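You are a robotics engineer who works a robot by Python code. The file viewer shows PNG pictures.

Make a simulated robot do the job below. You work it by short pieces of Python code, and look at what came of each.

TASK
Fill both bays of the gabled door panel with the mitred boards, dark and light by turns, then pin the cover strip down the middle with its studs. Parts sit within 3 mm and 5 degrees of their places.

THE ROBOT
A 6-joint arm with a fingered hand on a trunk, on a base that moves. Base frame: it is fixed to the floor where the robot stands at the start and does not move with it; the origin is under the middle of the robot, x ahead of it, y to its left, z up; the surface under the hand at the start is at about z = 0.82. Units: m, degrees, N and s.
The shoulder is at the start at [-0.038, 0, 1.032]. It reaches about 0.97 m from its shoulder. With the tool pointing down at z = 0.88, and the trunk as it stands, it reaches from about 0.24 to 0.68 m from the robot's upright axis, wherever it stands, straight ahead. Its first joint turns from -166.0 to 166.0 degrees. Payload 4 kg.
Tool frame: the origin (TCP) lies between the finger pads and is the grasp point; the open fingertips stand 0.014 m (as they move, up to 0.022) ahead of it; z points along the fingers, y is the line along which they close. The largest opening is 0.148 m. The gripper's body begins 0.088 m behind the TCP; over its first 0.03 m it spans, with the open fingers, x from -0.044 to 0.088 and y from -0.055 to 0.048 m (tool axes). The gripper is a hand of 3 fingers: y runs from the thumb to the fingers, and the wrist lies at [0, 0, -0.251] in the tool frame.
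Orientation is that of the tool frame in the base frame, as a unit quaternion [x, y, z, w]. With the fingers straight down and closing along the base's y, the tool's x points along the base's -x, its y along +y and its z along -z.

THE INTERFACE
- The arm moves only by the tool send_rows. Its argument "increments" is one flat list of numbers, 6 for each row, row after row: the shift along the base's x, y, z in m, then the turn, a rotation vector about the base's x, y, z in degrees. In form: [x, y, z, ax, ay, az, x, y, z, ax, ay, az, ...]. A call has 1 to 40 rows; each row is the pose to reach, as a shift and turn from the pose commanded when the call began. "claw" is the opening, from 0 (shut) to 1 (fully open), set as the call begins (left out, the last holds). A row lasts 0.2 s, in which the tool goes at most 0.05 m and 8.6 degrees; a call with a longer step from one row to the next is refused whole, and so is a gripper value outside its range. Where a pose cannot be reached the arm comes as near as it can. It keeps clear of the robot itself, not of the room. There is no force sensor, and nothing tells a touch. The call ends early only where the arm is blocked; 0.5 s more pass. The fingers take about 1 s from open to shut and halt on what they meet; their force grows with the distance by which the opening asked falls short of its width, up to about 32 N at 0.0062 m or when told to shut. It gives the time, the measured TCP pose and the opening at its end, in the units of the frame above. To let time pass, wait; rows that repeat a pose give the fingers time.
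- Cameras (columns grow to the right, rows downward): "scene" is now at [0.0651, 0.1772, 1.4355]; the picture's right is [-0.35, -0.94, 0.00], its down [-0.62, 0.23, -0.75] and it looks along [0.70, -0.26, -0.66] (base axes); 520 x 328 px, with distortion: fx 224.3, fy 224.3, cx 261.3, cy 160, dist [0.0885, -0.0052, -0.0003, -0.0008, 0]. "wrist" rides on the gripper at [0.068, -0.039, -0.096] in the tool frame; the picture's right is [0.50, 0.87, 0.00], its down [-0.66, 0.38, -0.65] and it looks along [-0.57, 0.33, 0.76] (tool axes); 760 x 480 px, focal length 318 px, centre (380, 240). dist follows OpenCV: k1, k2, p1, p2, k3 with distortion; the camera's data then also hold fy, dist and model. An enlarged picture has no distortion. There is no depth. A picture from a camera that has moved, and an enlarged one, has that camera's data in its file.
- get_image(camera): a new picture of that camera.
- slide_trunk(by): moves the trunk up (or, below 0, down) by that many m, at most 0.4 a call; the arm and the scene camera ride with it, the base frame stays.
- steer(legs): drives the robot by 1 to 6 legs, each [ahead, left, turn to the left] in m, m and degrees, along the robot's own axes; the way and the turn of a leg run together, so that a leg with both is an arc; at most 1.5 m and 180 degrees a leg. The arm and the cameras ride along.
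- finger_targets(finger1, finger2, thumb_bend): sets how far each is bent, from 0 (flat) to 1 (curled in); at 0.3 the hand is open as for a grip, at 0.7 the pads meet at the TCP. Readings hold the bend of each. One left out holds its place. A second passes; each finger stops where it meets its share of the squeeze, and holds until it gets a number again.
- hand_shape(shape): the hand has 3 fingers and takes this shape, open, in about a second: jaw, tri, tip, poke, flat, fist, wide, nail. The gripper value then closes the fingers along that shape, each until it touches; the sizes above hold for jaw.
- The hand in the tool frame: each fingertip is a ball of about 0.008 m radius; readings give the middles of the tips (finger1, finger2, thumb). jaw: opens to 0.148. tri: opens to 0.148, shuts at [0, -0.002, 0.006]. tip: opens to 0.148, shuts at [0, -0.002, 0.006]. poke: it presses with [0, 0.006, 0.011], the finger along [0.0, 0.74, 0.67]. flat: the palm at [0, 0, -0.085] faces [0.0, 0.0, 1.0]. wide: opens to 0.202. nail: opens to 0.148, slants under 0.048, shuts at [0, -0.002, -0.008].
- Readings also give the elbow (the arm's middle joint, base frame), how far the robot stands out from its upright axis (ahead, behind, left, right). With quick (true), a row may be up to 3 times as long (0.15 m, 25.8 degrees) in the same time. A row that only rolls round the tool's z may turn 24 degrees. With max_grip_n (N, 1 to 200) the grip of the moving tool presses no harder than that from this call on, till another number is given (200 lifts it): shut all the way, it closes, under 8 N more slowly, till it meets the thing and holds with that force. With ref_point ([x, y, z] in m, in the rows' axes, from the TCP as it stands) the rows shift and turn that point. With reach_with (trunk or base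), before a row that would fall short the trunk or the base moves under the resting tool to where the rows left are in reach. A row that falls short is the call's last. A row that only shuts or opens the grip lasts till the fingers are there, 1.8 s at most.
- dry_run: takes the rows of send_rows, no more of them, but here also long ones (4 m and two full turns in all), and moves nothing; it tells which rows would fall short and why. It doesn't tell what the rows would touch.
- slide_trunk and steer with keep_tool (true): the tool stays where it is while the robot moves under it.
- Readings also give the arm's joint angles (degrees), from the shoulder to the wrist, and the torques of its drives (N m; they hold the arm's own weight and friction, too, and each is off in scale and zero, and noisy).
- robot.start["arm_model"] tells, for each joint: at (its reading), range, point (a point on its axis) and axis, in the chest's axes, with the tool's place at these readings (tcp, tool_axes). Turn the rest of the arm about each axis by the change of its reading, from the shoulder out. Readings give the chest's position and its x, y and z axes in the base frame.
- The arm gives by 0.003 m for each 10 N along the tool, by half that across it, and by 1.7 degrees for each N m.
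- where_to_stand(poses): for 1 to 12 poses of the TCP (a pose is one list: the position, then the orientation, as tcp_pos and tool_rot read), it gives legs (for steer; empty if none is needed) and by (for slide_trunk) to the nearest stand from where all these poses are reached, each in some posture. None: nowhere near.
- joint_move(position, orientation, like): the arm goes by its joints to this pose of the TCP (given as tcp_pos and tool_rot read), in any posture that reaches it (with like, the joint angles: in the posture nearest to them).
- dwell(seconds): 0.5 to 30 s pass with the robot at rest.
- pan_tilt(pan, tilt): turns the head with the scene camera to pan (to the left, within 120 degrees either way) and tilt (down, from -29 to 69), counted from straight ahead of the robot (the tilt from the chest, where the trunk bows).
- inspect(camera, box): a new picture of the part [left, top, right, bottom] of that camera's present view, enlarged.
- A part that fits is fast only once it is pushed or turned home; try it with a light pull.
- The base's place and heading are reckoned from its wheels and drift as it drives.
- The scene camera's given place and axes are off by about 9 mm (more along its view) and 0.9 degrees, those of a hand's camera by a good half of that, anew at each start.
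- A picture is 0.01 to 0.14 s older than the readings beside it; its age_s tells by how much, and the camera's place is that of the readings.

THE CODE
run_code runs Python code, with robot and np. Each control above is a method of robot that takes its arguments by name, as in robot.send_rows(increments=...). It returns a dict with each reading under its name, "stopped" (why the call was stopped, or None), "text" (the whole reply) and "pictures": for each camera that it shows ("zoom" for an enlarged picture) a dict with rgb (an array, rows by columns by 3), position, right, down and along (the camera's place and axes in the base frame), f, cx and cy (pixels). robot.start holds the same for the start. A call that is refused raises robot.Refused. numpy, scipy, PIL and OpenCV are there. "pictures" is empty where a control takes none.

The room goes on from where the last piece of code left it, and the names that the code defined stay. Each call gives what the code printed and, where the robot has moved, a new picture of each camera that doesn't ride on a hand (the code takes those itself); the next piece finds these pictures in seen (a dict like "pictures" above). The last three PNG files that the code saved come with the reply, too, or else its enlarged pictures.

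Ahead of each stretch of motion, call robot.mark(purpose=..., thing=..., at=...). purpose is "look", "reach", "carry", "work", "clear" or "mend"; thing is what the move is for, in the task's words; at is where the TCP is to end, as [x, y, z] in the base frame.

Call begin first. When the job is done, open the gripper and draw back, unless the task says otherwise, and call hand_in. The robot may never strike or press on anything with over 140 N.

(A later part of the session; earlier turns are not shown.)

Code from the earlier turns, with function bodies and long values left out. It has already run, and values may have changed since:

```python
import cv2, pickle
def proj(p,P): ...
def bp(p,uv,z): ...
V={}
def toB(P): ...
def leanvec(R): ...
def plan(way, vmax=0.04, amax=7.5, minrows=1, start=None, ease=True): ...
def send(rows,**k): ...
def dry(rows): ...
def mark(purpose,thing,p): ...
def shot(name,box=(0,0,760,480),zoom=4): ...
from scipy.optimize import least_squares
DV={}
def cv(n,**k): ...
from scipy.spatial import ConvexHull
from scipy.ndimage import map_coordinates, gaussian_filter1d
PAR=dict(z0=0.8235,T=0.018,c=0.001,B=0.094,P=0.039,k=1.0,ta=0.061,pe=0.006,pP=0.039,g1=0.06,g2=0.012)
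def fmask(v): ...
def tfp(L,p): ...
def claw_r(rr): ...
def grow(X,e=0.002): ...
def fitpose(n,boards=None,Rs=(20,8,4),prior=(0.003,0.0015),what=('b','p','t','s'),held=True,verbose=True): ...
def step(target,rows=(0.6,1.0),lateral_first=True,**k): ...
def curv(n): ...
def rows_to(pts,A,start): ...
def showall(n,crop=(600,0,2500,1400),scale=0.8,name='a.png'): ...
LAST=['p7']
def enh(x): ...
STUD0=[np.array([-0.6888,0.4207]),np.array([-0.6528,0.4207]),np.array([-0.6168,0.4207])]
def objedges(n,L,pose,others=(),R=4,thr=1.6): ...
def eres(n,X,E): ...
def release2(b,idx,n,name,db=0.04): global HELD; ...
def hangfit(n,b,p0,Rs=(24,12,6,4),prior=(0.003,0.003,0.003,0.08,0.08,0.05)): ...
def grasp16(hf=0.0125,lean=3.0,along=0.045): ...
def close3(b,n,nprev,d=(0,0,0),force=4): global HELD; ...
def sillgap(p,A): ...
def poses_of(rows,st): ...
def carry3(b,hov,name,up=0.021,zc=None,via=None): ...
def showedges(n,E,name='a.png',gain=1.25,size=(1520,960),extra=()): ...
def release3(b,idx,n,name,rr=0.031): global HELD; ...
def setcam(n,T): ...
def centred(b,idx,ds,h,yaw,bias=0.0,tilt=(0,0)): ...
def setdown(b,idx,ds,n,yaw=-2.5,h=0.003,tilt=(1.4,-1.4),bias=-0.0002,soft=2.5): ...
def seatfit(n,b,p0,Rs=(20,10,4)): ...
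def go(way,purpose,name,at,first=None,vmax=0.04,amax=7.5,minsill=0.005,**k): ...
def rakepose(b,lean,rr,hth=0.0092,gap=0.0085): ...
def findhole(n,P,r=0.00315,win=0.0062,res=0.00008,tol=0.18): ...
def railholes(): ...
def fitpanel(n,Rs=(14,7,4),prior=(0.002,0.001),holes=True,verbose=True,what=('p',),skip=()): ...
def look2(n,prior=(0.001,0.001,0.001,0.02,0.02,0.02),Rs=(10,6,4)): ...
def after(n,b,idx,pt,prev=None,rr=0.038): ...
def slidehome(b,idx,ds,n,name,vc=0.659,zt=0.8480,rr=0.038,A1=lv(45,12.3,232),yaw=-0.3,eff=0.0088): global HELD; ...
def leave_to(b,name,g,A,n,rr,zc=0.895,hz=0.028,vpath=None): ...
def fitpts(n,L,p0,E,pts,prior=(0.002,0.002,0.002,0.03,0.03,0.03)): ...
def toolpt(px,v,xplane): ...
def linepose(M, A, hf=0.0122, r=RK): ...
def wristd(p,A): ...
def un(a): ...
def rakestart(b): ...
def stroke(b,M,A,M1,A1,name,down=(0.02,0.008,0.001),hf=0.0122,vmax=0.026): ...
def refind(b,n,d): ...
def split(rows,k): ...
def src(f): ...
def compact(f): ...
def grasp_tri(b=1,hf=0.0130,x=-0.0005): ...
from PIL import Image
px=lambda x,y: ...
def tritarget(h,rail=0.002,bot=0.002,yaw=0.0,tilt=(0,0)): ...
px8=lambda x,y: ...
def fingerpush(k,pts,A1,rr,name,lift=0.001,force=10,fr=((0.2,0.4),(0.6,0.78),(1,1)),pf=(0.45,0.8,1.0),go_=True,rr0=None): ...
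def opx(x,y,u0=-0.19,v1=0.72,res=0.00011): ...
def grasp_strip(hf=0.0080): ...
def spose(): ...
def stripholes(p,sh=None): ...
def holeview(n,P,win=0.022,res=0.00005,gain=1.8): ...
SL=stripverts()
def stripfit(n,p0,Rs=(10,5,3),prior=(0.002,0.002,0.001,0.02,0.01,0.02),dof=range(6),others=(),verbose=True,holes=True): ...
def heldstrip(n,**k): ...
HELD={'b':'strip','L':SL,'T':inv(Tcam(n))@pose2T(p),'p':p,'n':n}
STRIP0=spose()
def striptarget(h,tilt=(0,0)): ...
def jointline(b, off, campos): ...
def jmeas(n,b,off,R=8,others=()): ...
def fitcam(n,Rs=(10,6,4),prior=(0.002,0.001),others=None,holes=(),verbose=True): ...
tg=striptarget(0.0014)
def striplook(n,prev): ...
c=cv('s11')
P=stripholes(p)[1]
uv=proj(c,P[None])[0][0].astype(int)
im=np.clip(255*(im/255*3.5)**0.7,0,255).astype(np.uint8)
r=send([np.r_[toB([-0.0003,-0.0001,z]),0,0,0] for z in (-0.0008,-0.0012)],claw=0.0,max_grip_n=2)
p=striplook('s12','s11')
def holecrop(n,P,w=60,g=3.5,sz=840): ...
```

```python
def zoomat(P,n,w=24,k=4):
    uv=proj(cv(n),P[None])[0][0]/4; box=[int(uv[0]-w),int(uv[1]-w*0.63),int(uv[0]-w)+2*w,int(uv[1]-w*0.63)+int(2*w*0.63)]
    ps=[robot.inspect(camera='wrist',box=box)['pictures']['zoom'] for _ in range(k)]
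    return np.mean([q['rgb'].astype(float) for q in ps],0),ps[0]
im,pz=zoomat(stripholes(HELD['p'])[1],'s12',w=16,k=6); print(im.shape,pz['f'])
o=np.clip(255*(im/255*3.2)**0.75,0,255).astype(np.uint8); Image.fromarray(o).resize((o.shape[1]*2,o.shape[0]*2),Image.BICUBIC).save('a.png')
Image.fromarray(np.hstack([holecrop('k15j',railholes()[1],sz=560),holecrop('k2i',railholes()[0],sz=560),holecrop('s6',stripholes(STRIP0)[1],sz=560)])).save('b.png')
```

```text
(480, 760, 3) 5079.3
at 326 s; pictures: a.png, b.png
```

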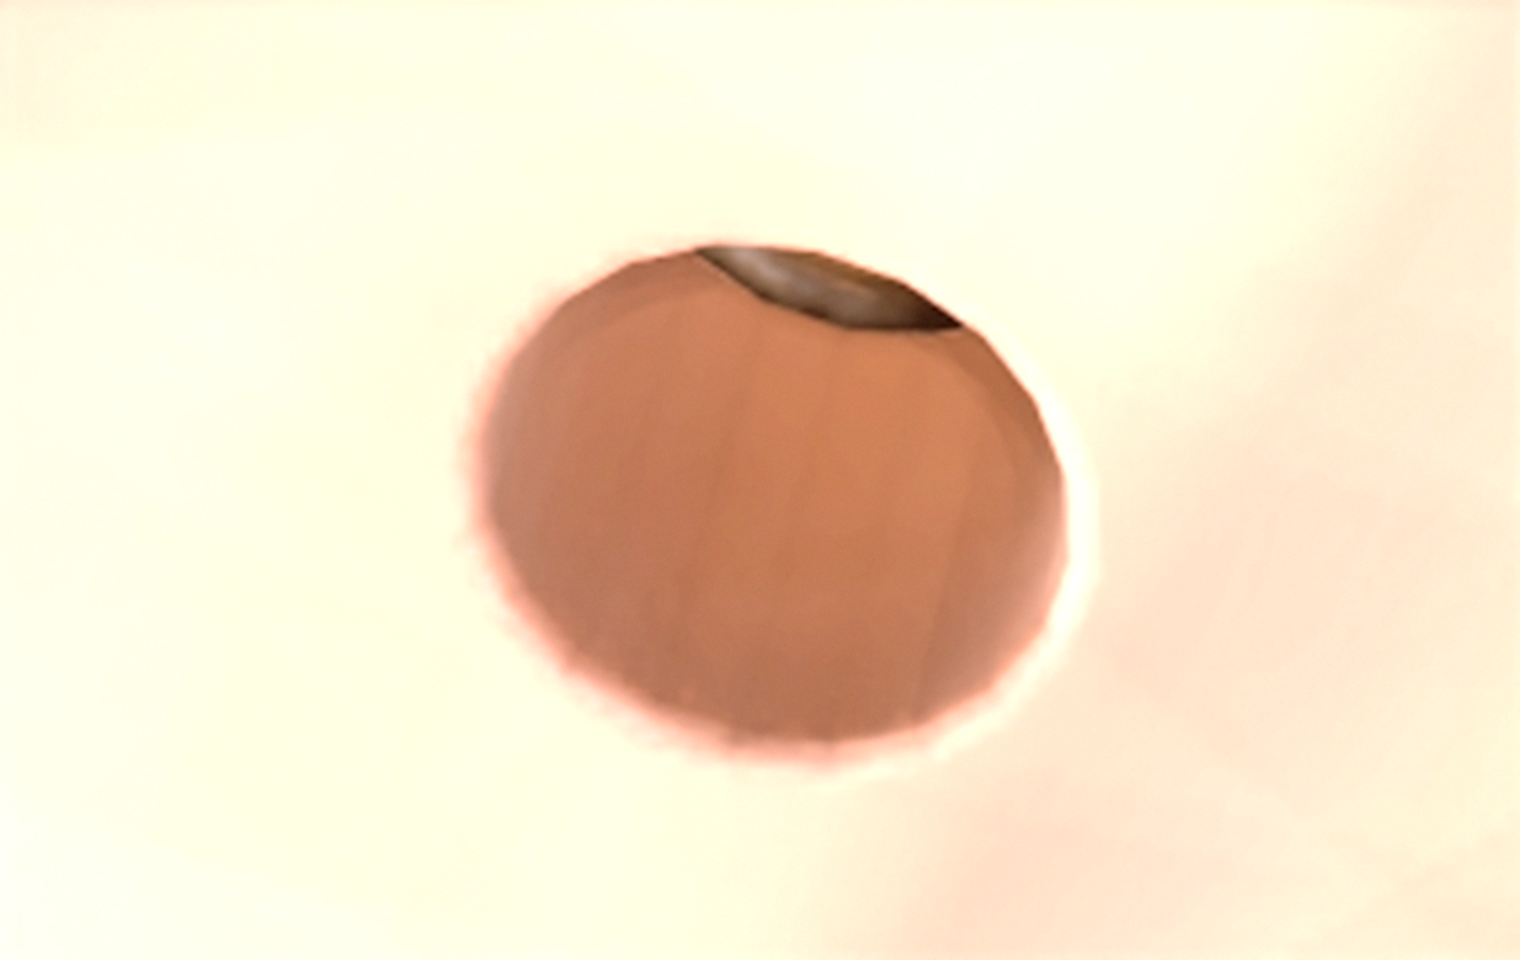

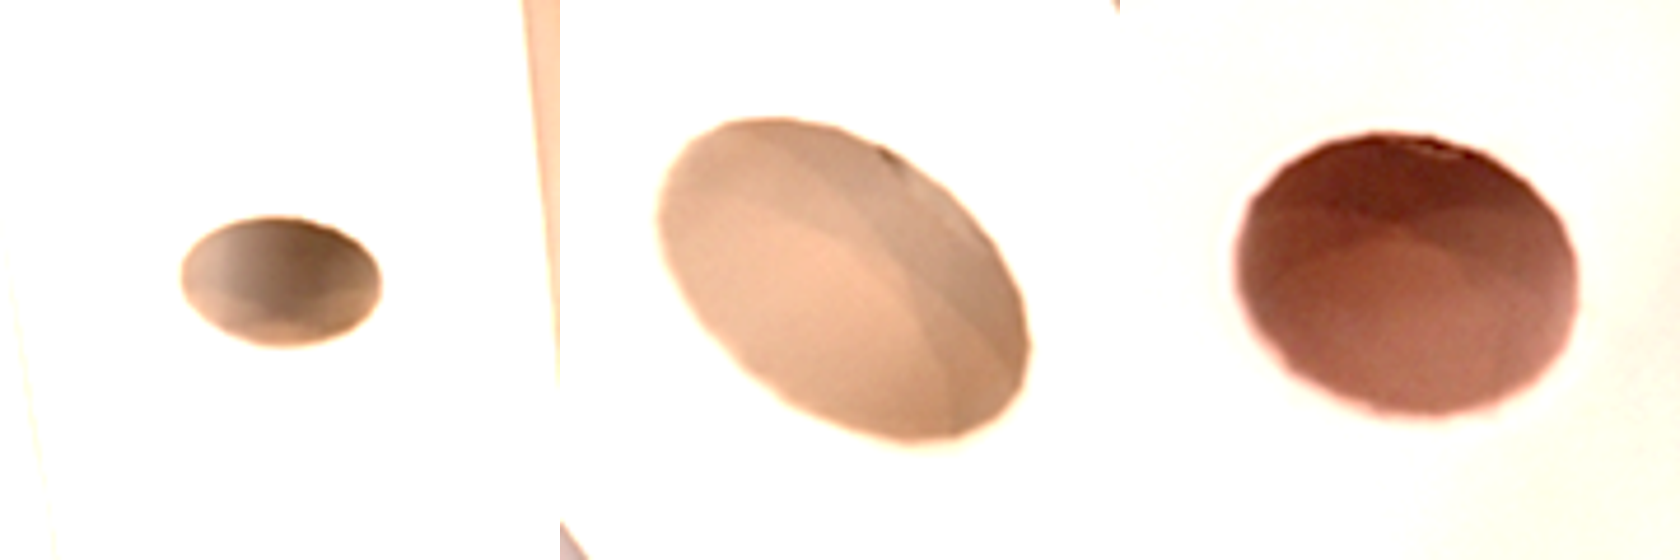

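```python
mark('clear','cover strip',curv('s12')[0]+[0,0,0.02])
r=send([[0]*6],claw=claw_r(0.040)); print(r['fingertips'],r['joint torques'])
p0=HELD['p'].copy(); HELD=None
n='s13'; shot(n); LAST[0]=n; DV[n]=DV['s12'].copy(); fitcam(n,Rs=(10,6,4),others=[grow(tfp(SL,p0))])
p=stripfit(n,p0,Rs=(10,5,3)); print('holes off',((stripholes(p)-railholes()-[0,0,PAR['sT']])*1000).round(2).tolist()); STRIP=p.copy()
im,pz=zoomat(stripholes(p)[1],n,w=16,k=4)
o=np.clip(255*(im/255*3.2)**0.75,0,255).astype(np.uint8); Image.fromarray(o).save('a.png')
```

```text
t=327.5 uvz [-0.0125  0.6139  0.8632] psi/lean/dir [90.61  3.44 75.7 ] gap 0.0691 j [115.7, 59.3, 0.0, 77.3, 5.8, 49.4, -29.3] stop None
[[0.0398, 0.023, 0.0067], [-0.0367, 0.0222, 0.0045], [-0.0001, -0.0392, 0.0058]] [1.59, -15.06, -0.54, -5.41, -0.04, -0.38, 0.02]
s13 [-1.08  0.01 -0.07  0.3  -0.52  0.64] sd [0.79 0.5  0.9  0.15 0.14 0.11] [('p32', [-0.3, -0.3]), ('p34', [-1.5, 0.2]), ('p38', [0.5, 0.5]), ('p40', [0.4, 0.0]), ('b14', [0.1, -0.6]), ('b10', [1.0, 0.3]), ('b15', [-0.2, -0.2]), ('b9', [0.6, 1.0]), ('b11', [0.1, 0.4])]
 strip s13 [(4, 5, 212), (5, 6, 60), (6, 7, 298)] [1, 2] [-0.01386  0.60093  0.85098] [ 0.02 -0.08 -0.1 ] res [ 0.1 -0.1  0.4  0.3 -0.5  0.3  0.3  0.1 -0.4  0.3] sd [0.19 0.08 0.25 7.67 1.33 0.61]
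holes off [[-0.01, -0.67, 0.79], [-0.01, -0.73, 0.95], [-0.01, -0.78, 1.11]]
at 328 s; pictures: scene, a.png
```

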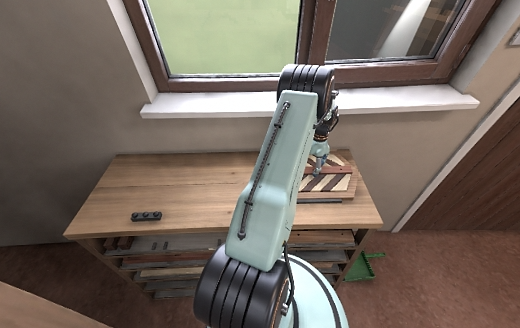

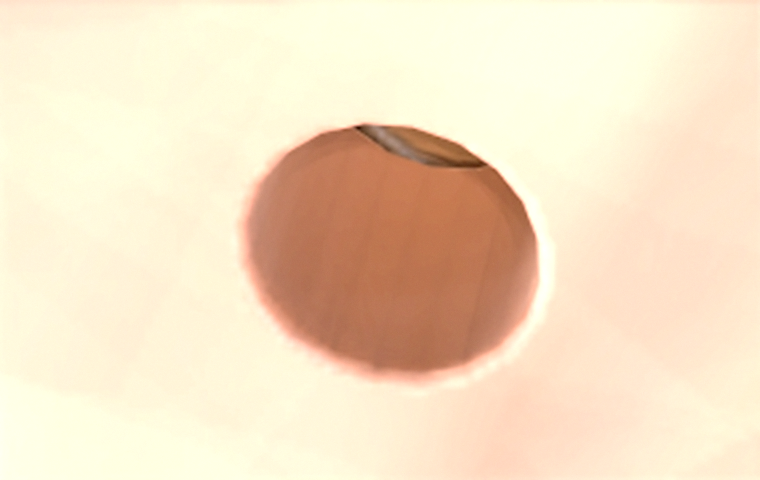

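```python
st=curv(LAST[0]); p0=st[0]; a0=leanvec(st[1]); A=np.array([90.,0,0]); hov=np.array([STUD0[2][0],STUD0[2][1],0.879]); da=A-a0
e=hov-p0; e[2]=0; e/=np.linalg.norm(e)
r=None
way=[(p0+[0,0,0.014],a0),(np.r_[(p0+e*0.03)[:2],0.892],a0+da*0.2),(np.r_[(hov-e*0.04)[:2],0.892],A),(hov,A)]
rows=plan(way,start=st); print(len(rows),dry(rows)['text'][:40]); ra,rb=split(rows,3)
mark('reach','stud',np.r_[hov[:2],0.854])
r=send(ra); r=send(rb,claw=claw_r(0.023),max_grip_n=5); print(r['fingertips'])
n='t1'; shot(n); LAST[0]=n; fitpose(n,what=('p','t'),Rs=(20,8,4))
showall(n,crop=(300,0,2800,1750),scale=0.62,name='a.png')
```

```text
19 rows: every row is in reach
19 every row is in reach
fingertips at the 
t=328.7 uvz [-0.0821  0.5898  0.8892] psi/lean/dir [90.25  2.41 71.7 ] gap 0.0645 j [110.6, 49.6, 0.0, 91.9, 7.5, 43.2, -25.4] stop None
t=332.4 uvz [-0.6162  0.4214  0.8762] psi/lean/dir [ 89.88   0.41 307.83] gap 0.0308 j [45.5, 38.6, 0.0, 106.8, 7.7, 30.7, 39.3] stop None
[[0.0197, 0.0126, 0.006], [-0.0202, 0.0122, 0.0064], [0.0002, -0.0229, 0.0061]]
t1 5 edges [ 0.01  0.64  0.35 -0.26 -0.42 -0.5 ] med 0.23 max 0.8 sd [1.83 1.47 1.18 0.7  1.04 1.12]
at 332 s; pictures: scene, a.png
```

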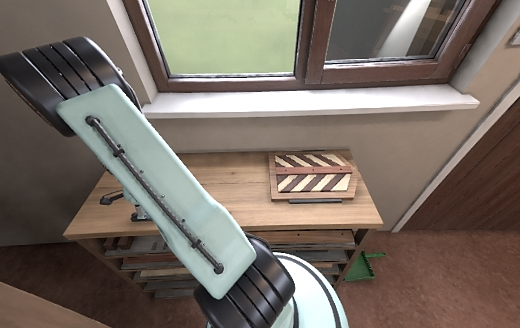

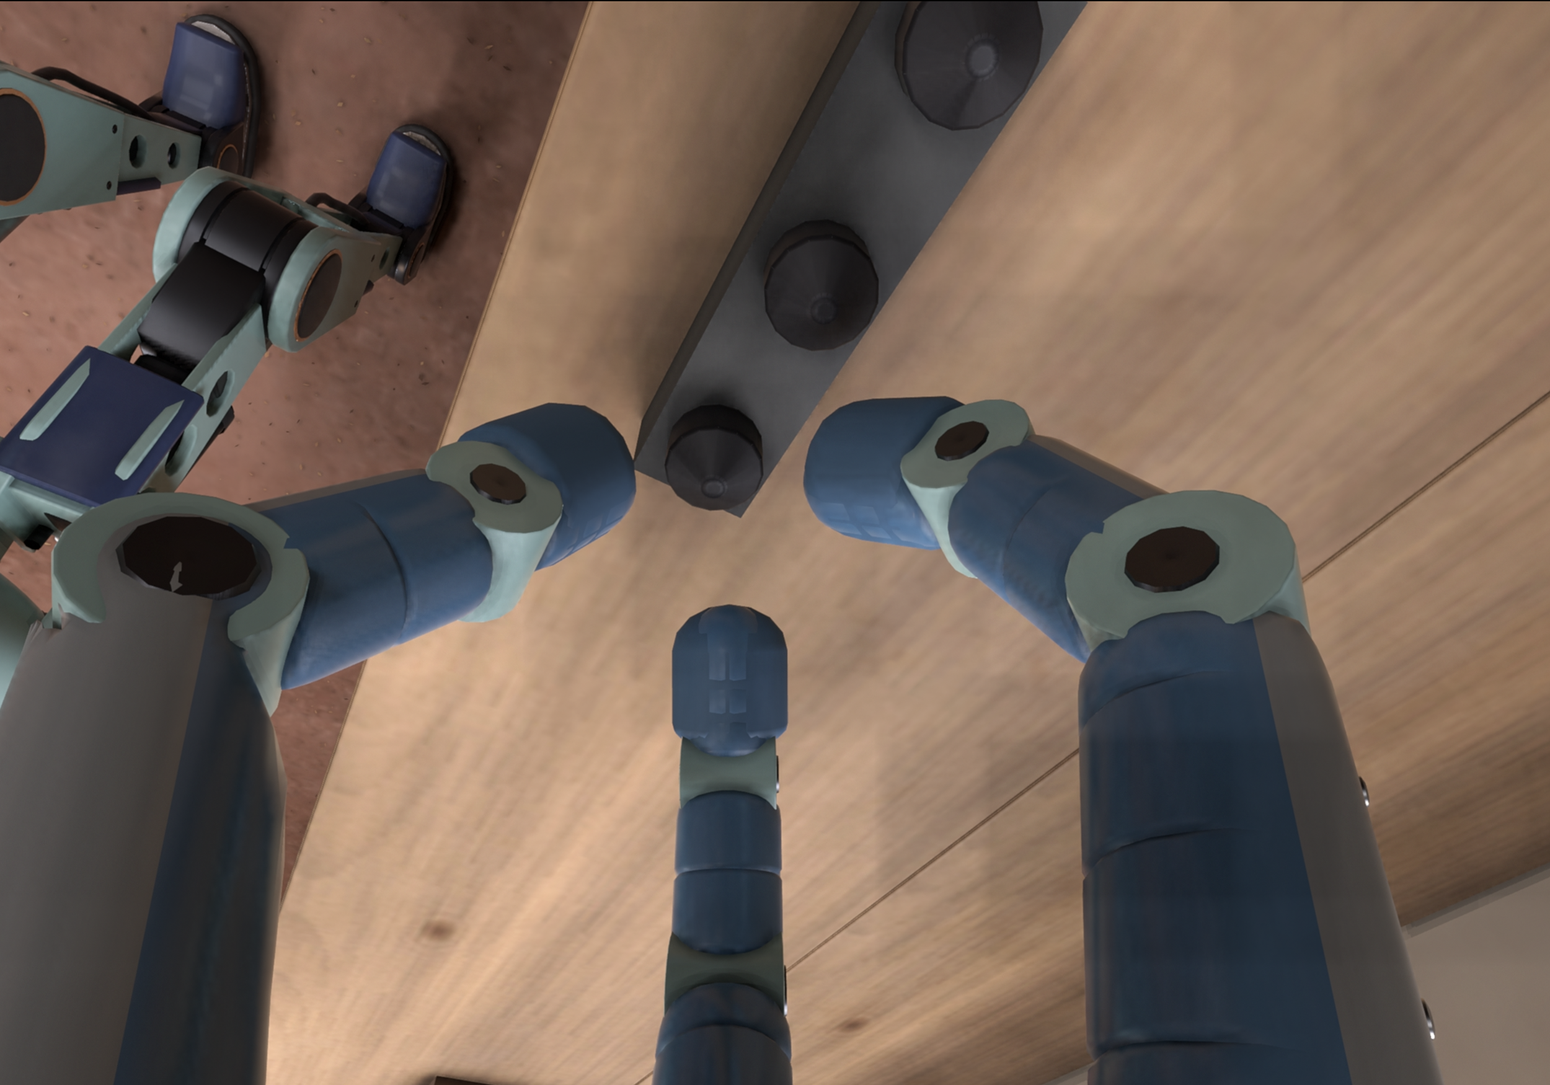

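```python
im=V['t1']['rgb'][300:880,1280:1800].astype(float); im=np.clip(255*(im/255*2.8)**0.9,0,255).astype(np.uint8)
Image.fromarray(im).resize((1040,1160),Image.BICUBIC).save('a.png')
print(cv('t1')['position'],curv('t1')[0],leanvec(curv('t1')[1]))
# earlier views that show the studs from the side
for n in V:
    try:
        c=cv(n); P=np.array([[STUD0[1][0],STUD0[1][1],0.85]]); uv,zc=proj(c,P); H,W=V[n]['rgb'].shape[:2]
        d=P[0]-c['position']; el=np.degrees(np.arctan2(-d[2],np.linalg.norm(d[:2])))
        if zc[0]>0.03 and 30<uv[0,0]<W-30 and 30<uv[0,1]<H-30 and c['f']/zc[0]>3500 and V[n]['rgb'][int(uv[0,1]),int(uv[0,0])].sum()>0: print(n,uv[0].round(),round(c['f']/zc[0]/1000,1),'px/mm el',round(el),fmask(V[n])[int(uv[0,1]),int(uv[0,0])] if V[n]['cam']=='w' else '')
    except Exception as e: pass
```

```text
[-0.68504212  0.388934    0.97153635] [-0.61719114  0.42138679  0.87661247] [89.79276041  0.12095243 -0.14509748]
w3 [1550.  540.] 3.8 px/mm el 68 False
t1 [1635.  467.] 10.5 px/mm el 70 False
k7a [ 850. 1385.] 6.0 px/mm el 27 False
k7b [ 760. 1571.] 6.7 px/mm el 21 False
k7c [ 766. 1568.] 6.7 px/mm el 21 False
k12a [338. 860.] 9.1 px/mm el 37 False
k12b [ 103. 1029.] 11.0 px/mm el 29 False
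k12c [ 122. 1020.] 10.8 px/mm el 29 False
k9c [ 344. 1571.] 8.7 px/mm el 21 False
k1a [1708. 1582.] 4.7 px/mm el 22 False
k9d [ 510. 1265.] 7.1 px/mm el 29 False
k9e [ 371. 1457.] 8.0 px/mm el 22 False
k9f [ 386. 1456.] 8.0 px/mm el 22 False
at 332 s; pictures: a.png
```

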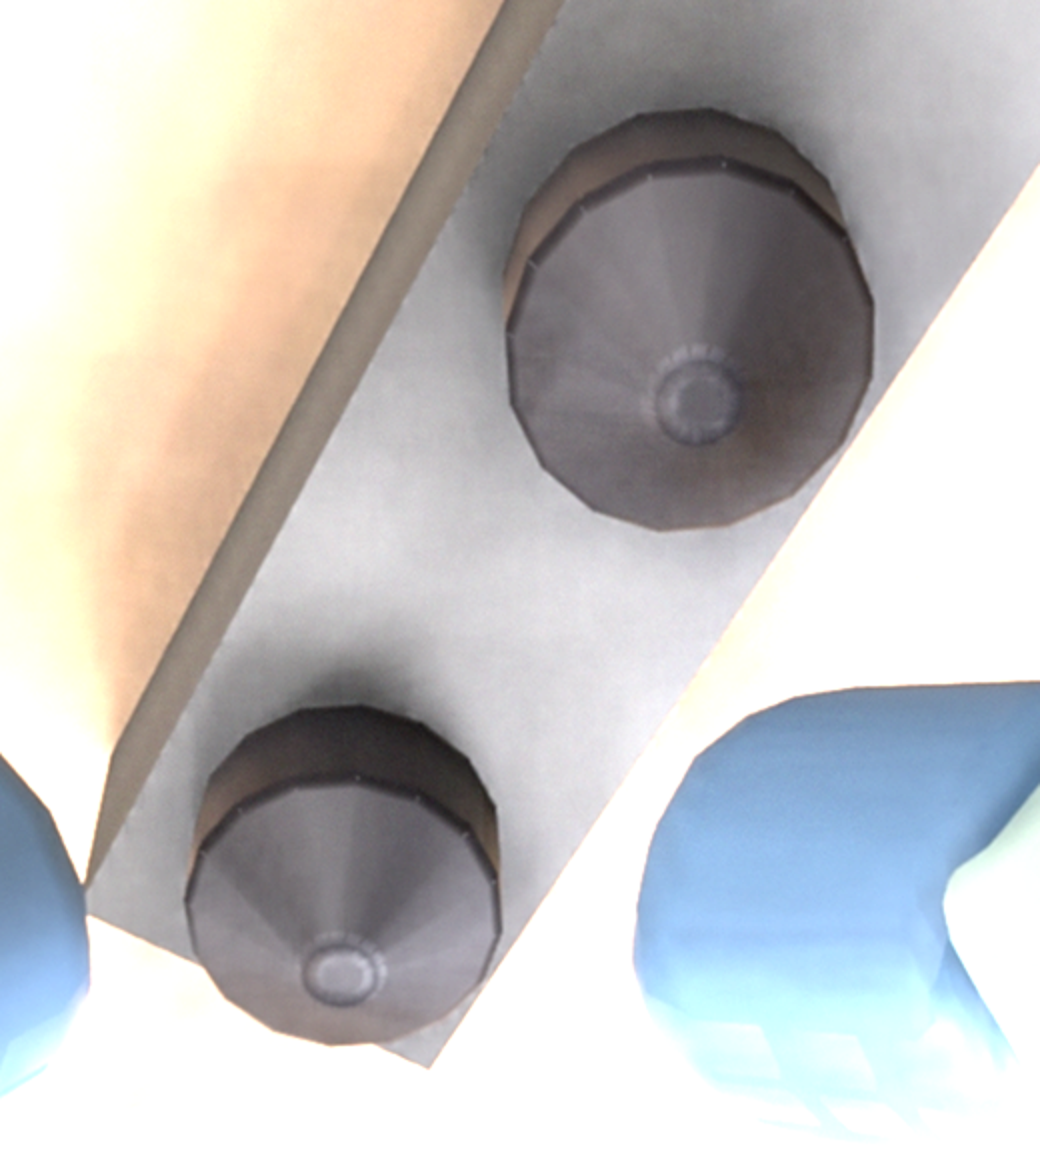

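```python
def vcrop(n,P,half=0.022,res=0.00006,g=2.8):
    # upright view: plane through P facing the camera
    c=cv(n); d=P-c['position']; h=np.r_[d[:2]/np.linalg.norm(d[:2]),0]; x=np.array([h[1],-h[0],0]); d/=np.linalg.norm(d); y=np.cross(x,d)
    s=np.arange(-half,half,res); G=P+s[None,:,None]*x-s[:,None,None]*y; uv=proj(c,G.reshape(-1,3))[0].reshape(len(s),len(s),2).astype(np.float32)
    im=cv2.remap(V[n]['rgb'],uv[...,0],uv[...,1],cv2.INTER_CUBIC).astype(float); return np.clip(255*(im/255*g)**0.9,0,255).astype(np.uint8)
P=np.array([STUD0[1][0],STUD0[1][1],0.847])
Image.fromarray(np.vstack([np.hstack([vcrop(n,P,0.03,0.00008) for n in ('k12b','k9c')]),np.hstack([vcrop(n,P,0.03,0.00008) for n in ('k9e','k7b')])])).save('a.png')
```

```text
at 332 s; pictures: a.png
```

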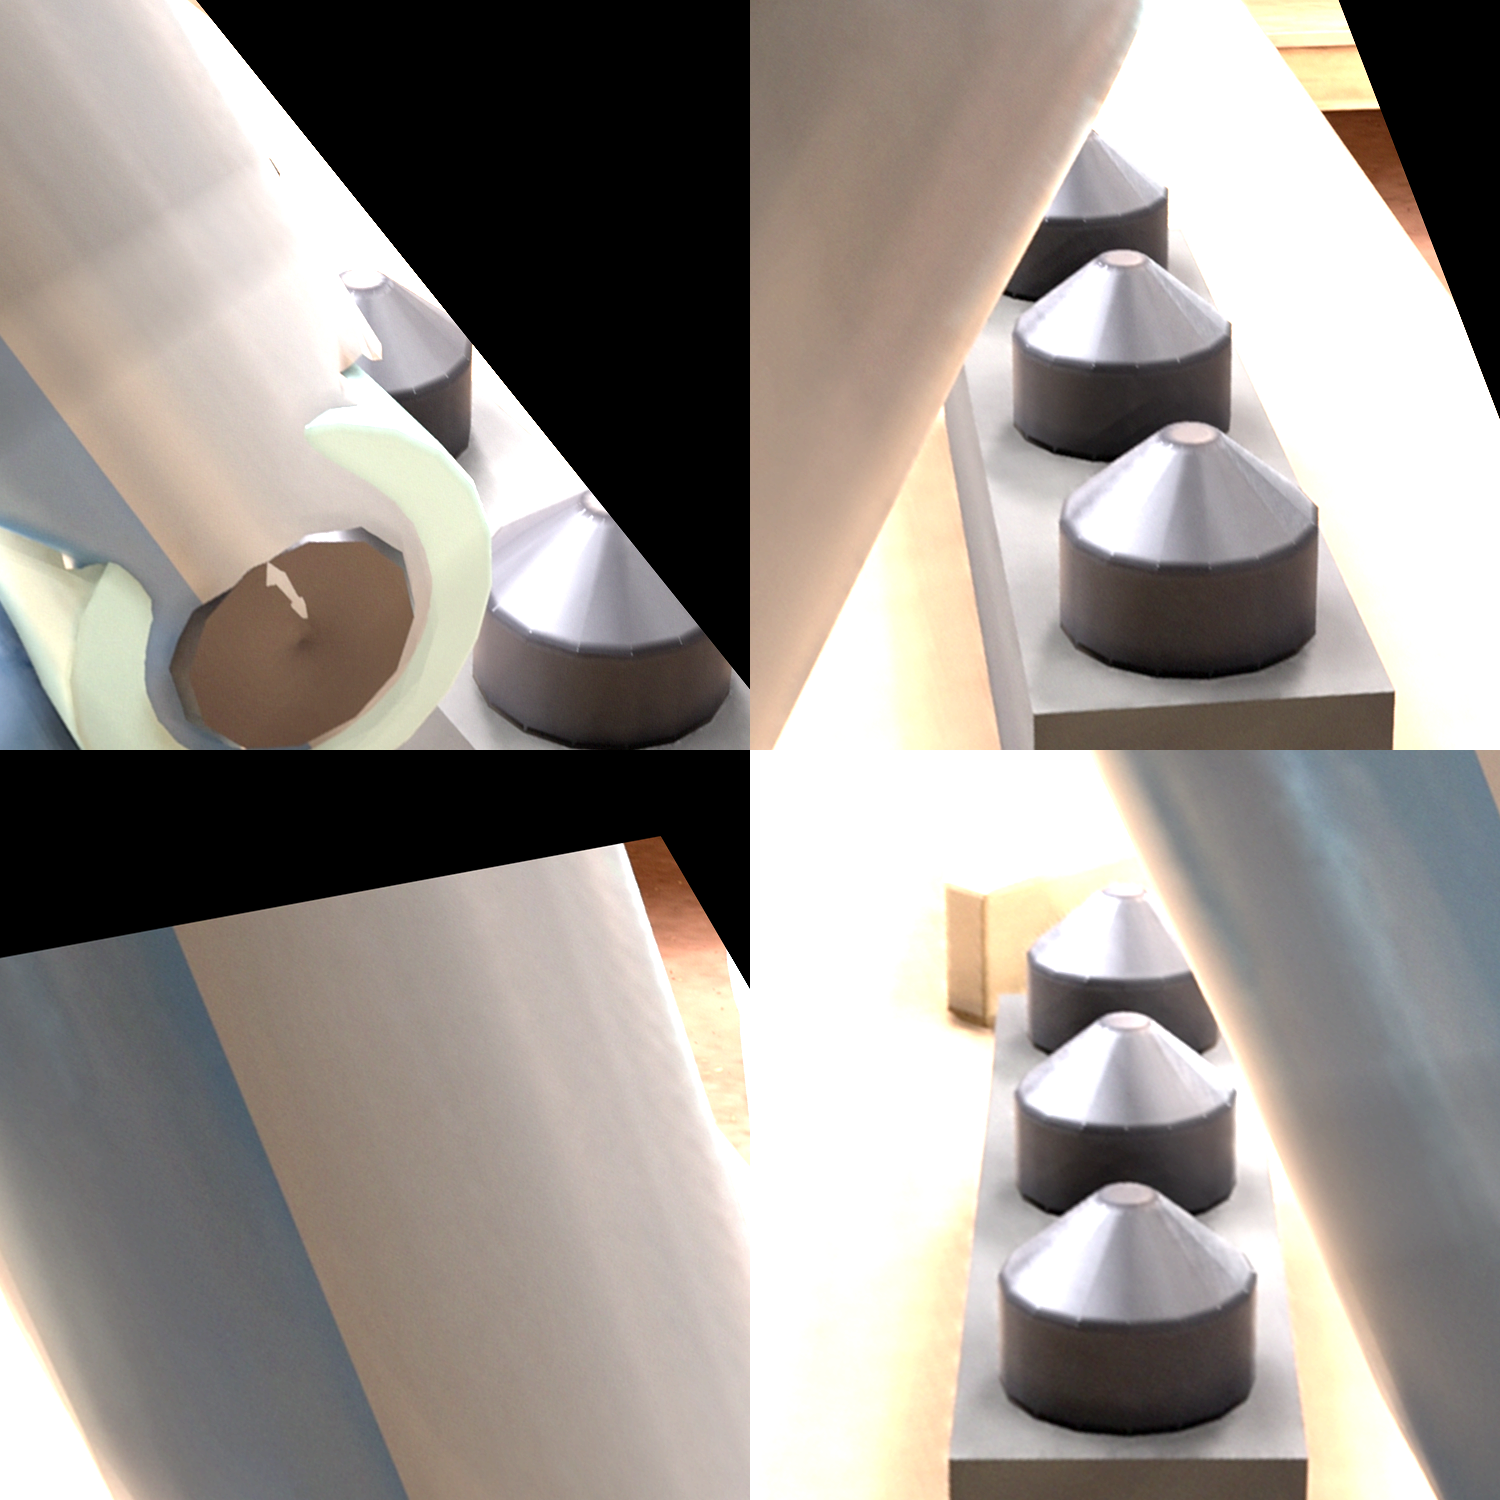

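```python
SR,SH1,SH2,SRT=0.00875,0.0083,0.0142,0.002; ZB=0.8422
def ring(r,z,k=32): a=np.arange(k)*2*np.pi/k; return np.c_[r*np.cos(a),r*np.sin(a),np.full(k,z)]
def drawstud(im,c,p,x0,y0,s,shank=None,col=(0,255,0)):
    rings=[ring(SR,0),ring(SR,SH1),ring(SRT,SH2)]+([ring(shank[0],-shank[1])] if shank else [])
    for Rg in rings:
        uv=(proj(c,tfp(Rg,p))[0]+0.5-[x0,y0])*s-0.5; cv2.polylines(im,[(uv*16).astype(np.int32)],True,col,1,cv2.LINE_AA,4)
def studview(n,ps,P,w=260,s=2,g=2.8,shank=None,extra=(),h=None):
    c=cv(n); h=h or w; uv=proj(c,np.array([P]))[0][0].astype(int); x0,y0=uv[0]-w,max(uv[1]-h,0)
    im=V[n]['rgb'][y0:y0+2*h,x0:x0+2*w].astype(float); im=np.clip(255*(im/255*g)**0.9,0,255).astype(np.uint8); im=np.array(Image.fromarray(im).resize((int(2*w*s),int(2*h*s)),Image.BICUBIC))
    for p in ps: drawstud(im,c,p,x0,y0,s,shank)
    for X,col in extra:
        uv=(proj(c,X)[0]+0.5-[x0,y0])*s-0.5; cv2.polylines(im,[(uv*16).astype(np.int32)],True,col,1,cv2.LINE_AA,4)
    return im,(x0,y0,s)
c=cv('t1'); T3=bp(c,np.array([[1451.3,786.3],[1628.8,500.8],[(982/0.62+300),61/0.62]]),ZB+SH2); print(T3)
STUDS=[np.r_[t[:2],ZB,0,0,0] for t in T3]
im,_=studview('t1',STUDS,T3[1]+[0.004,0,-0.005],w=300,h=380,s=1.6); Image.fromarray(im).save('a.png')
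print(bp(cv('k9c'),proj(cv('k9c'),T3[1:2])[0],ZB+SH2))
im,_=studview('k9c',STUDS,T3[1],w=300,h=300,s=2); Image.fromarray(im).save('b.png')
```

```text
[[-0.61629938  0.42023768  0.8564    ]
 [-0.65165642  0.42017236  0.8564    ]
 [-0.68699936  0.42043013  0.8564    ]]
[[-0.65165642  0.42017236  0.8564    ]]
at 332 s; pictures: a.png, b.png
```

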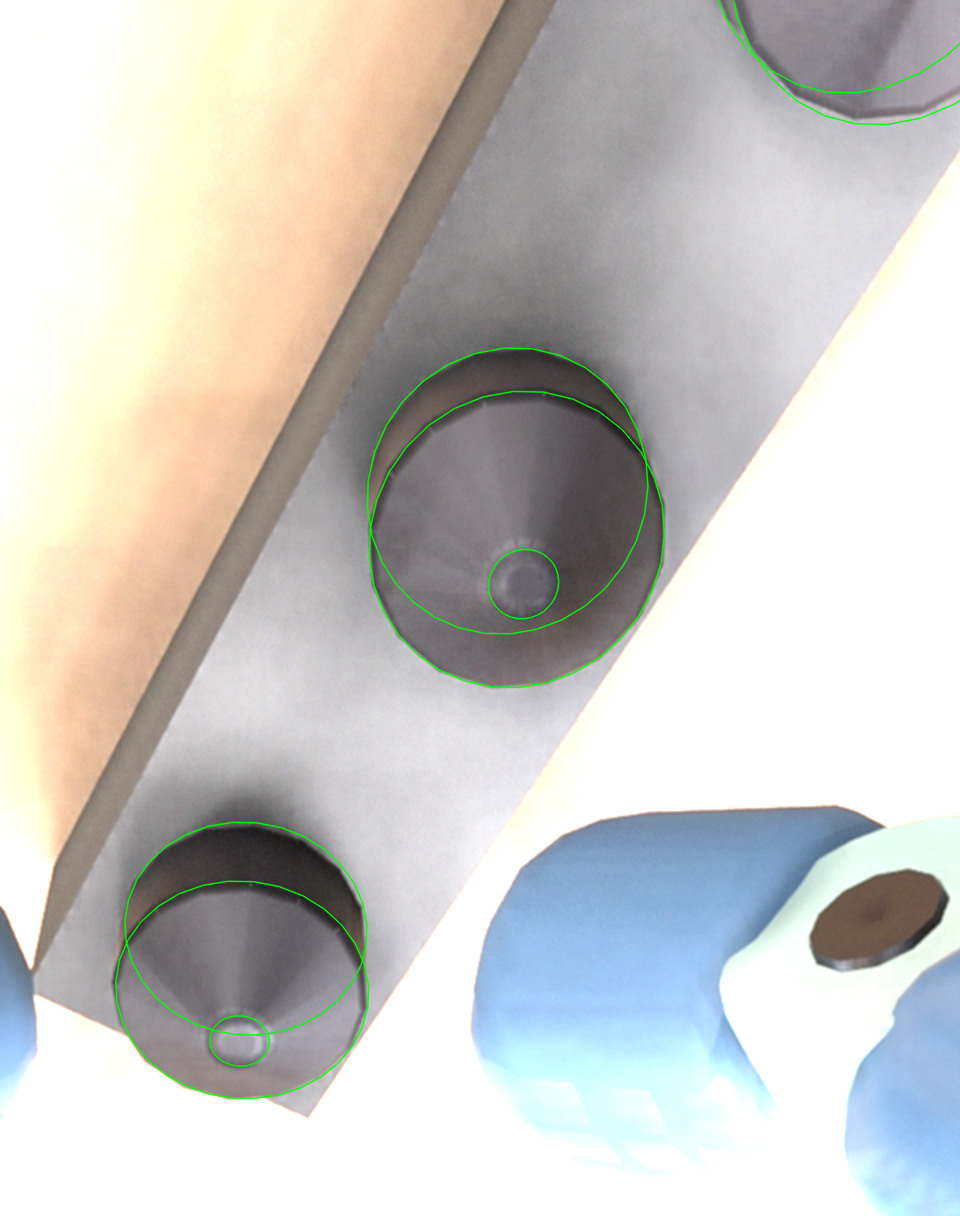

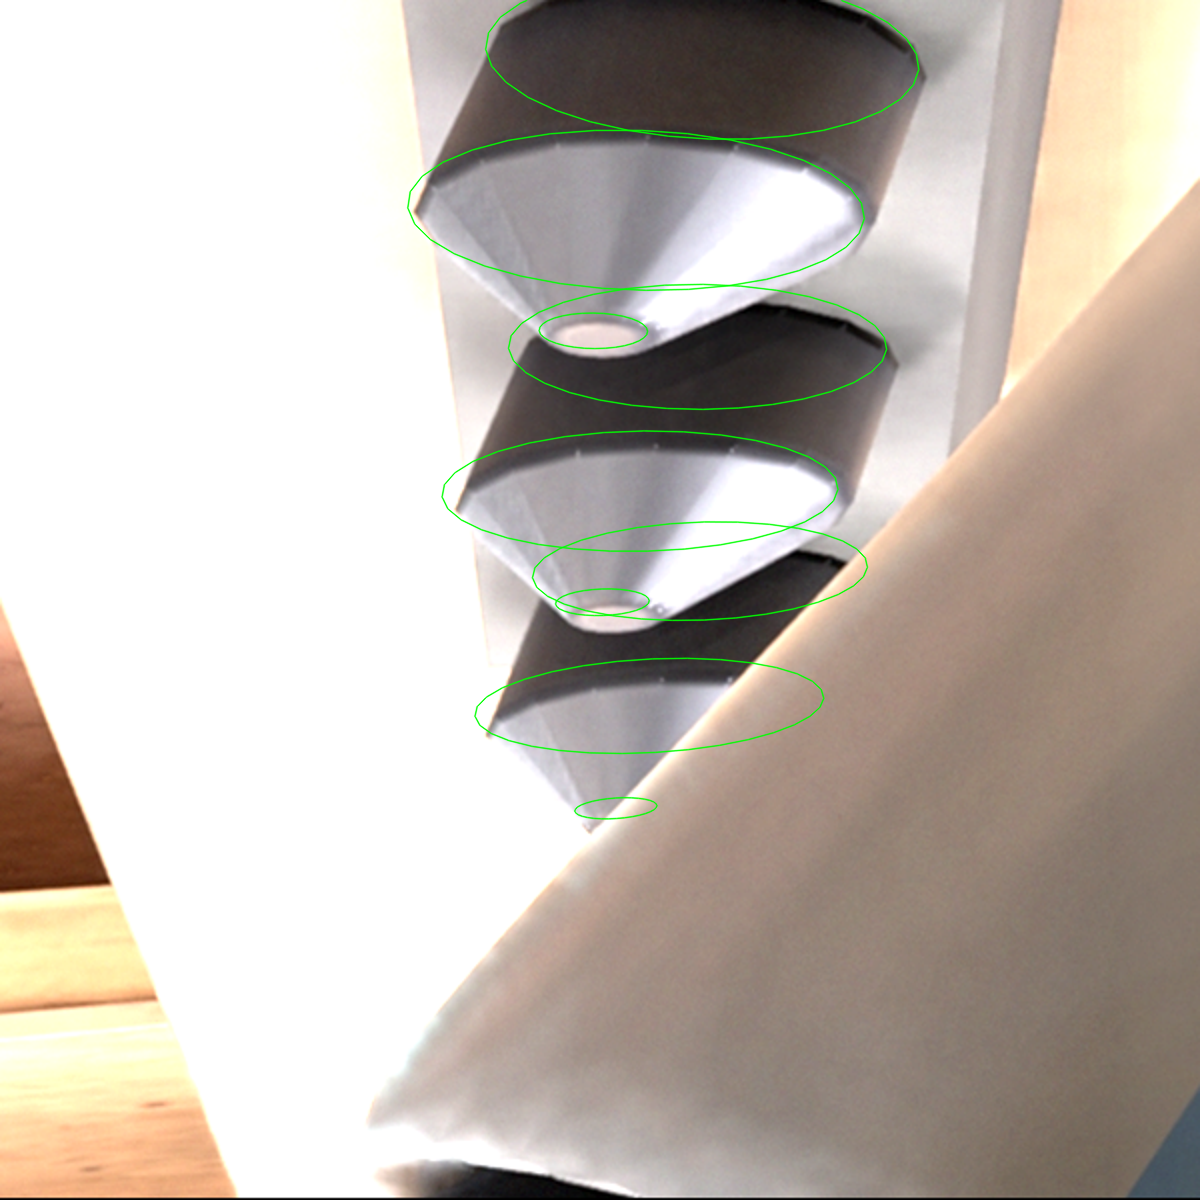

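```python
def studfit(n,p0,Rs=(14,6,3),prior=(0.002,0.002,0.001,0.002,0.002),shank=None,verbose=True,extra=None):
    # silhouette fit of the head (hull of base ring, rim ring, top ring); p=[u,v,z,rx,ry,0]
    c=cv(n); v=V[n]; p=np.array(p0,float); Lh=np.r_[ring(SR*0.992,0,48),ring(SR*0.992,SH1,48),ring(SRT,SH2,16)]; fm=fmask2(n)
    for R in Rs:
        X=tfp(Lh,p); uv=proj(c,X)[0]; hv=ConvexHull(uv).vertices; S=[]
        for a,b in zip(hv,np.roll(hv,-1)):
            d=uv[b]-uv[a]; Ls=np.linalg.norm(d); nr=np.array([d[1],-d[0]])/Ls
            for t in (np.arange(max(1,int(Ls/6)))+0.5)/max(1,int(Ls/6)):
                q=uv[a]+d*t; s=np.arange(-R-4,R+4.01,0.5); G=(q+s[:,None]*nr).astype(np.float32)
                if G.min()<2 or fm[G[:,1].astype(int),G[:,0].astype(int)].any(): continue
                prof=cv2.remap(v['rgb'],G[None,:,0],G[None,:,1],cv2.INTER_CUBIC)[0].astype(np.float32).sum(1)
                g=gaussian_filter1d(np.log(prof+25),2.0,order=1)*2; w=g*np.exp(-0.5*(s/R)**2); w[:8]=-1; w[-8:]=-1; i=w.argmax()
                if g[i]<0.025: continue
                off=s[i]+0.25*np.clip((g[i-1]-g[i+1])/min(g[i-1]-2*g[i]+g[i+1],-1e-9),-2,2)
                S.append((Lh[a]+(Lh[b]-Lh[a])*t,q+off*nr,nr))
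        Pl=np.array([x[0] for x in S]); Q=np.array([x[1] for x in S]); N=np.array([x[2] for x in S])
        def f(x):
            q=np.r_[x,0]; e=((proj(c,tfp(Pl,q))[0]-Q)*N).sum(1); sc=max(1,R/4); e=np.sign(e)*sc*np.sqrt(np.log1p((e/sc)**2/2)*2)*0.5
            ex=extra(q) if extra else []
            return np.r_[e,ex,(x-np.array(p0)[:5])/np.array(prior)]
        s_=least_squares(f,p[:5],x_scale=0.001); p[:5]=s_.x
    sdv=np.sqrt(np.diag(np.linalg.inv(s_.jac.T@s_.jac)))
    if verbose: print(' stud',n,len(S),p[:3].round(5),np.degrees(p[3:5]).round(2),'res',np.median(np.abs(s_.fun[:len(S)])*2).round(2),'sd',(sdv*1000).round(2))
    return p
def fmask2(n):
    v=V[n]
    if 'fm2' not in v:
        im=cv2.GaussianBlur(v['rgb'],(0,0),1.5).astype(int); m=((im[...,2]-im[...,0])>0.22*im[...,2]+2).astype(np.uint8)
        v['fm2']=cv2.dilate(cv2.morphologyEx(m,cv2.MORPH_OPEN,np.ones((5,5),np.uint8)),np.ones((5,5),np.uint8))>0
    return v['fm2']
STUDS=[studfit('t1',p_,Rs=(8,4,3)) for p_ in STUDS[:2]]+[STUDS[2]]
g=np.r_[STUDS[0][:2],ZB+0.0068+0.006]; A=np.array([90.,0,0]); st=curv('t1')
r=send(rows_to([g+[0,0,0.012],g+[0,0,0.004],g+[0,0,0.001],g],A,st)); print(r['fingertips'],r['joint torques'])
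n='t2'; shot(n,box=(190,0,570,300)); LAST[0]=n; DV[n]=DV['t1'].copy()
ps=[studfit(n,p_,Rs=(20,8,4,3)) for p_ in STUDS[:2]]
s=curv(n); print('tool minus stud',((s[0]-ps[0][:3])*1000).round(2),leanvec(s[1]))
im,_=studview(n,ps,ps[0][:3]+[0,0,0.005],w=400,h=380,s=1.6); Image.fromarray(im).save('a.png')
```

```text
stud t1 60 [-0.61596  0.42019  0.8421 ] [-0.  0.] res 0.49 sd [0.23 0.11 0.42 1.99 2.  ]
 stud t1 74 [-0.65176  0.4201   0.84261] [-0. -0.] res 0.38 sd [0.09 0.09 0.31 1.99 1.99]
t=333.4 uvz [-0.6149  0.4212  0.853 ] psi/lean/dir [8.9880e+01 2.6000e-01 3.1496e+02] gap 0.0308 j [45.4, 41.2, 0.0, 106.8, 8.4, 28.2, 38.6] stop None
[[0.0197, 0.0126, 0.006], [-0.0202, 0.0122, 0.0064], [0.0002, -0.0229, 0.0061]] [0.82, -13.66, -0.28, -5.3, 0.11, -0.11, -0.05]
 stud t2 62 [-0.61745  0.42023  0.84091] [-0.01  0.01] res 0.57 sd [0.21 0.11 0.33 1.99 2.  ]
 stud t2 91 [-0.65318  0.42009  0.84134] [0.01 0.  ] res 0.65 sd [0.08 0.07 0.27 1.98 1.98]
tool minus stud [ 0.13  0.31 12.99] [89.87378982  0.28524678 -0.11673953]
at 333 s; pictures: scene, a.png
```

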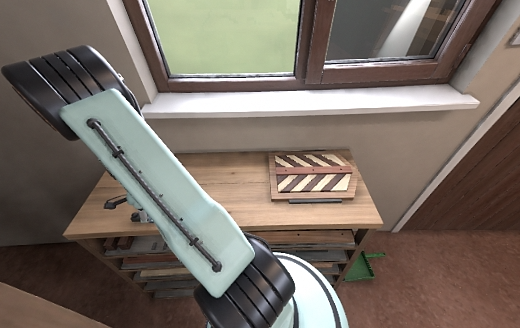

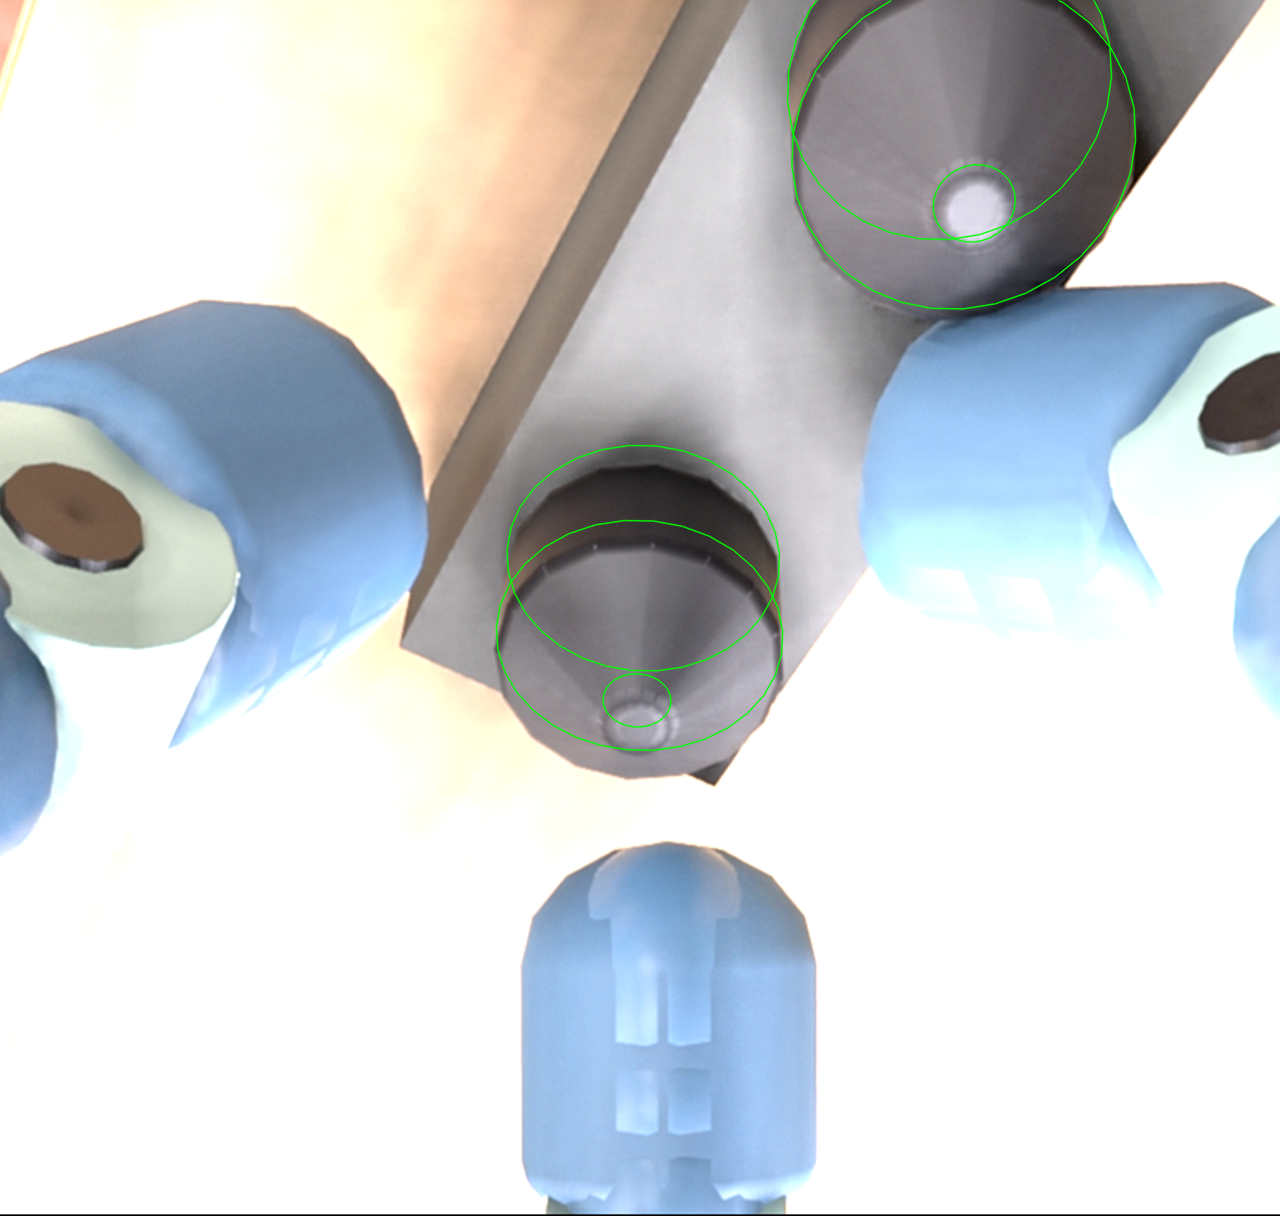

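```python
im,(x0,y0,sc_)=studview(n,ps,ps[0][:3]+[0,0,0.005],w=400,h=380,s=1.6)
def cpx(x,y): return np.array([x0+(x+0.5)/sc_-0.5,y0+(y+0.5)/sc_-0.5])
def studfrom(n,px_,z,**k):
    P=bp(cv(n),np.array([px_]),z+SH2)[0]; p0=np.r_[P[:2],z,0,0,0]
    return studfit(n,p0,Rs=(5,3,3),extra=lambda q:(proj(cv(n),tfp(np.array([[0,0,SH2]]),q))[0][0]-px_)/1.0,**k)
ps=[studfrom(n,cpx(639,727),ZB,prior=(0.003,0.003,0.002,0.002,0.002)),studfrom(n,cpx(974,211),ZB,prior=(0.003,0.003,0.002,0.002,0.002))]
s=curv(n); print('tool minus stud',((s[0]-ps[0][:3])*1000).round(2),leanvec(s[1]),'spacing',ps[0][0]-ps[1][0])
im,_=studview(n,ps,ps[0][:3]+[0,0,0.005],w=400,h=380,s=1.6); Image.fromarray(im).save('a.png')
```

```text
stud t2 24 [-0.61683  0.42069  0.84242] [-0.02 -0.  ] res 0.99 sd [0.45 0.24 0.64 1.97 1.99]
 stud t2 86 [-0.65352  0.41981  0.8428 ] [-0.01  0.04] res 0.84 sd [0.09 0.08 0.32 1.94 1.93]
tool minus stud [-0.5  -0.16 11.48] [89.87378982  0.28524678 -0.11673953] spacing 0.03669677157970641
at 333 s; pictures: a.png
```

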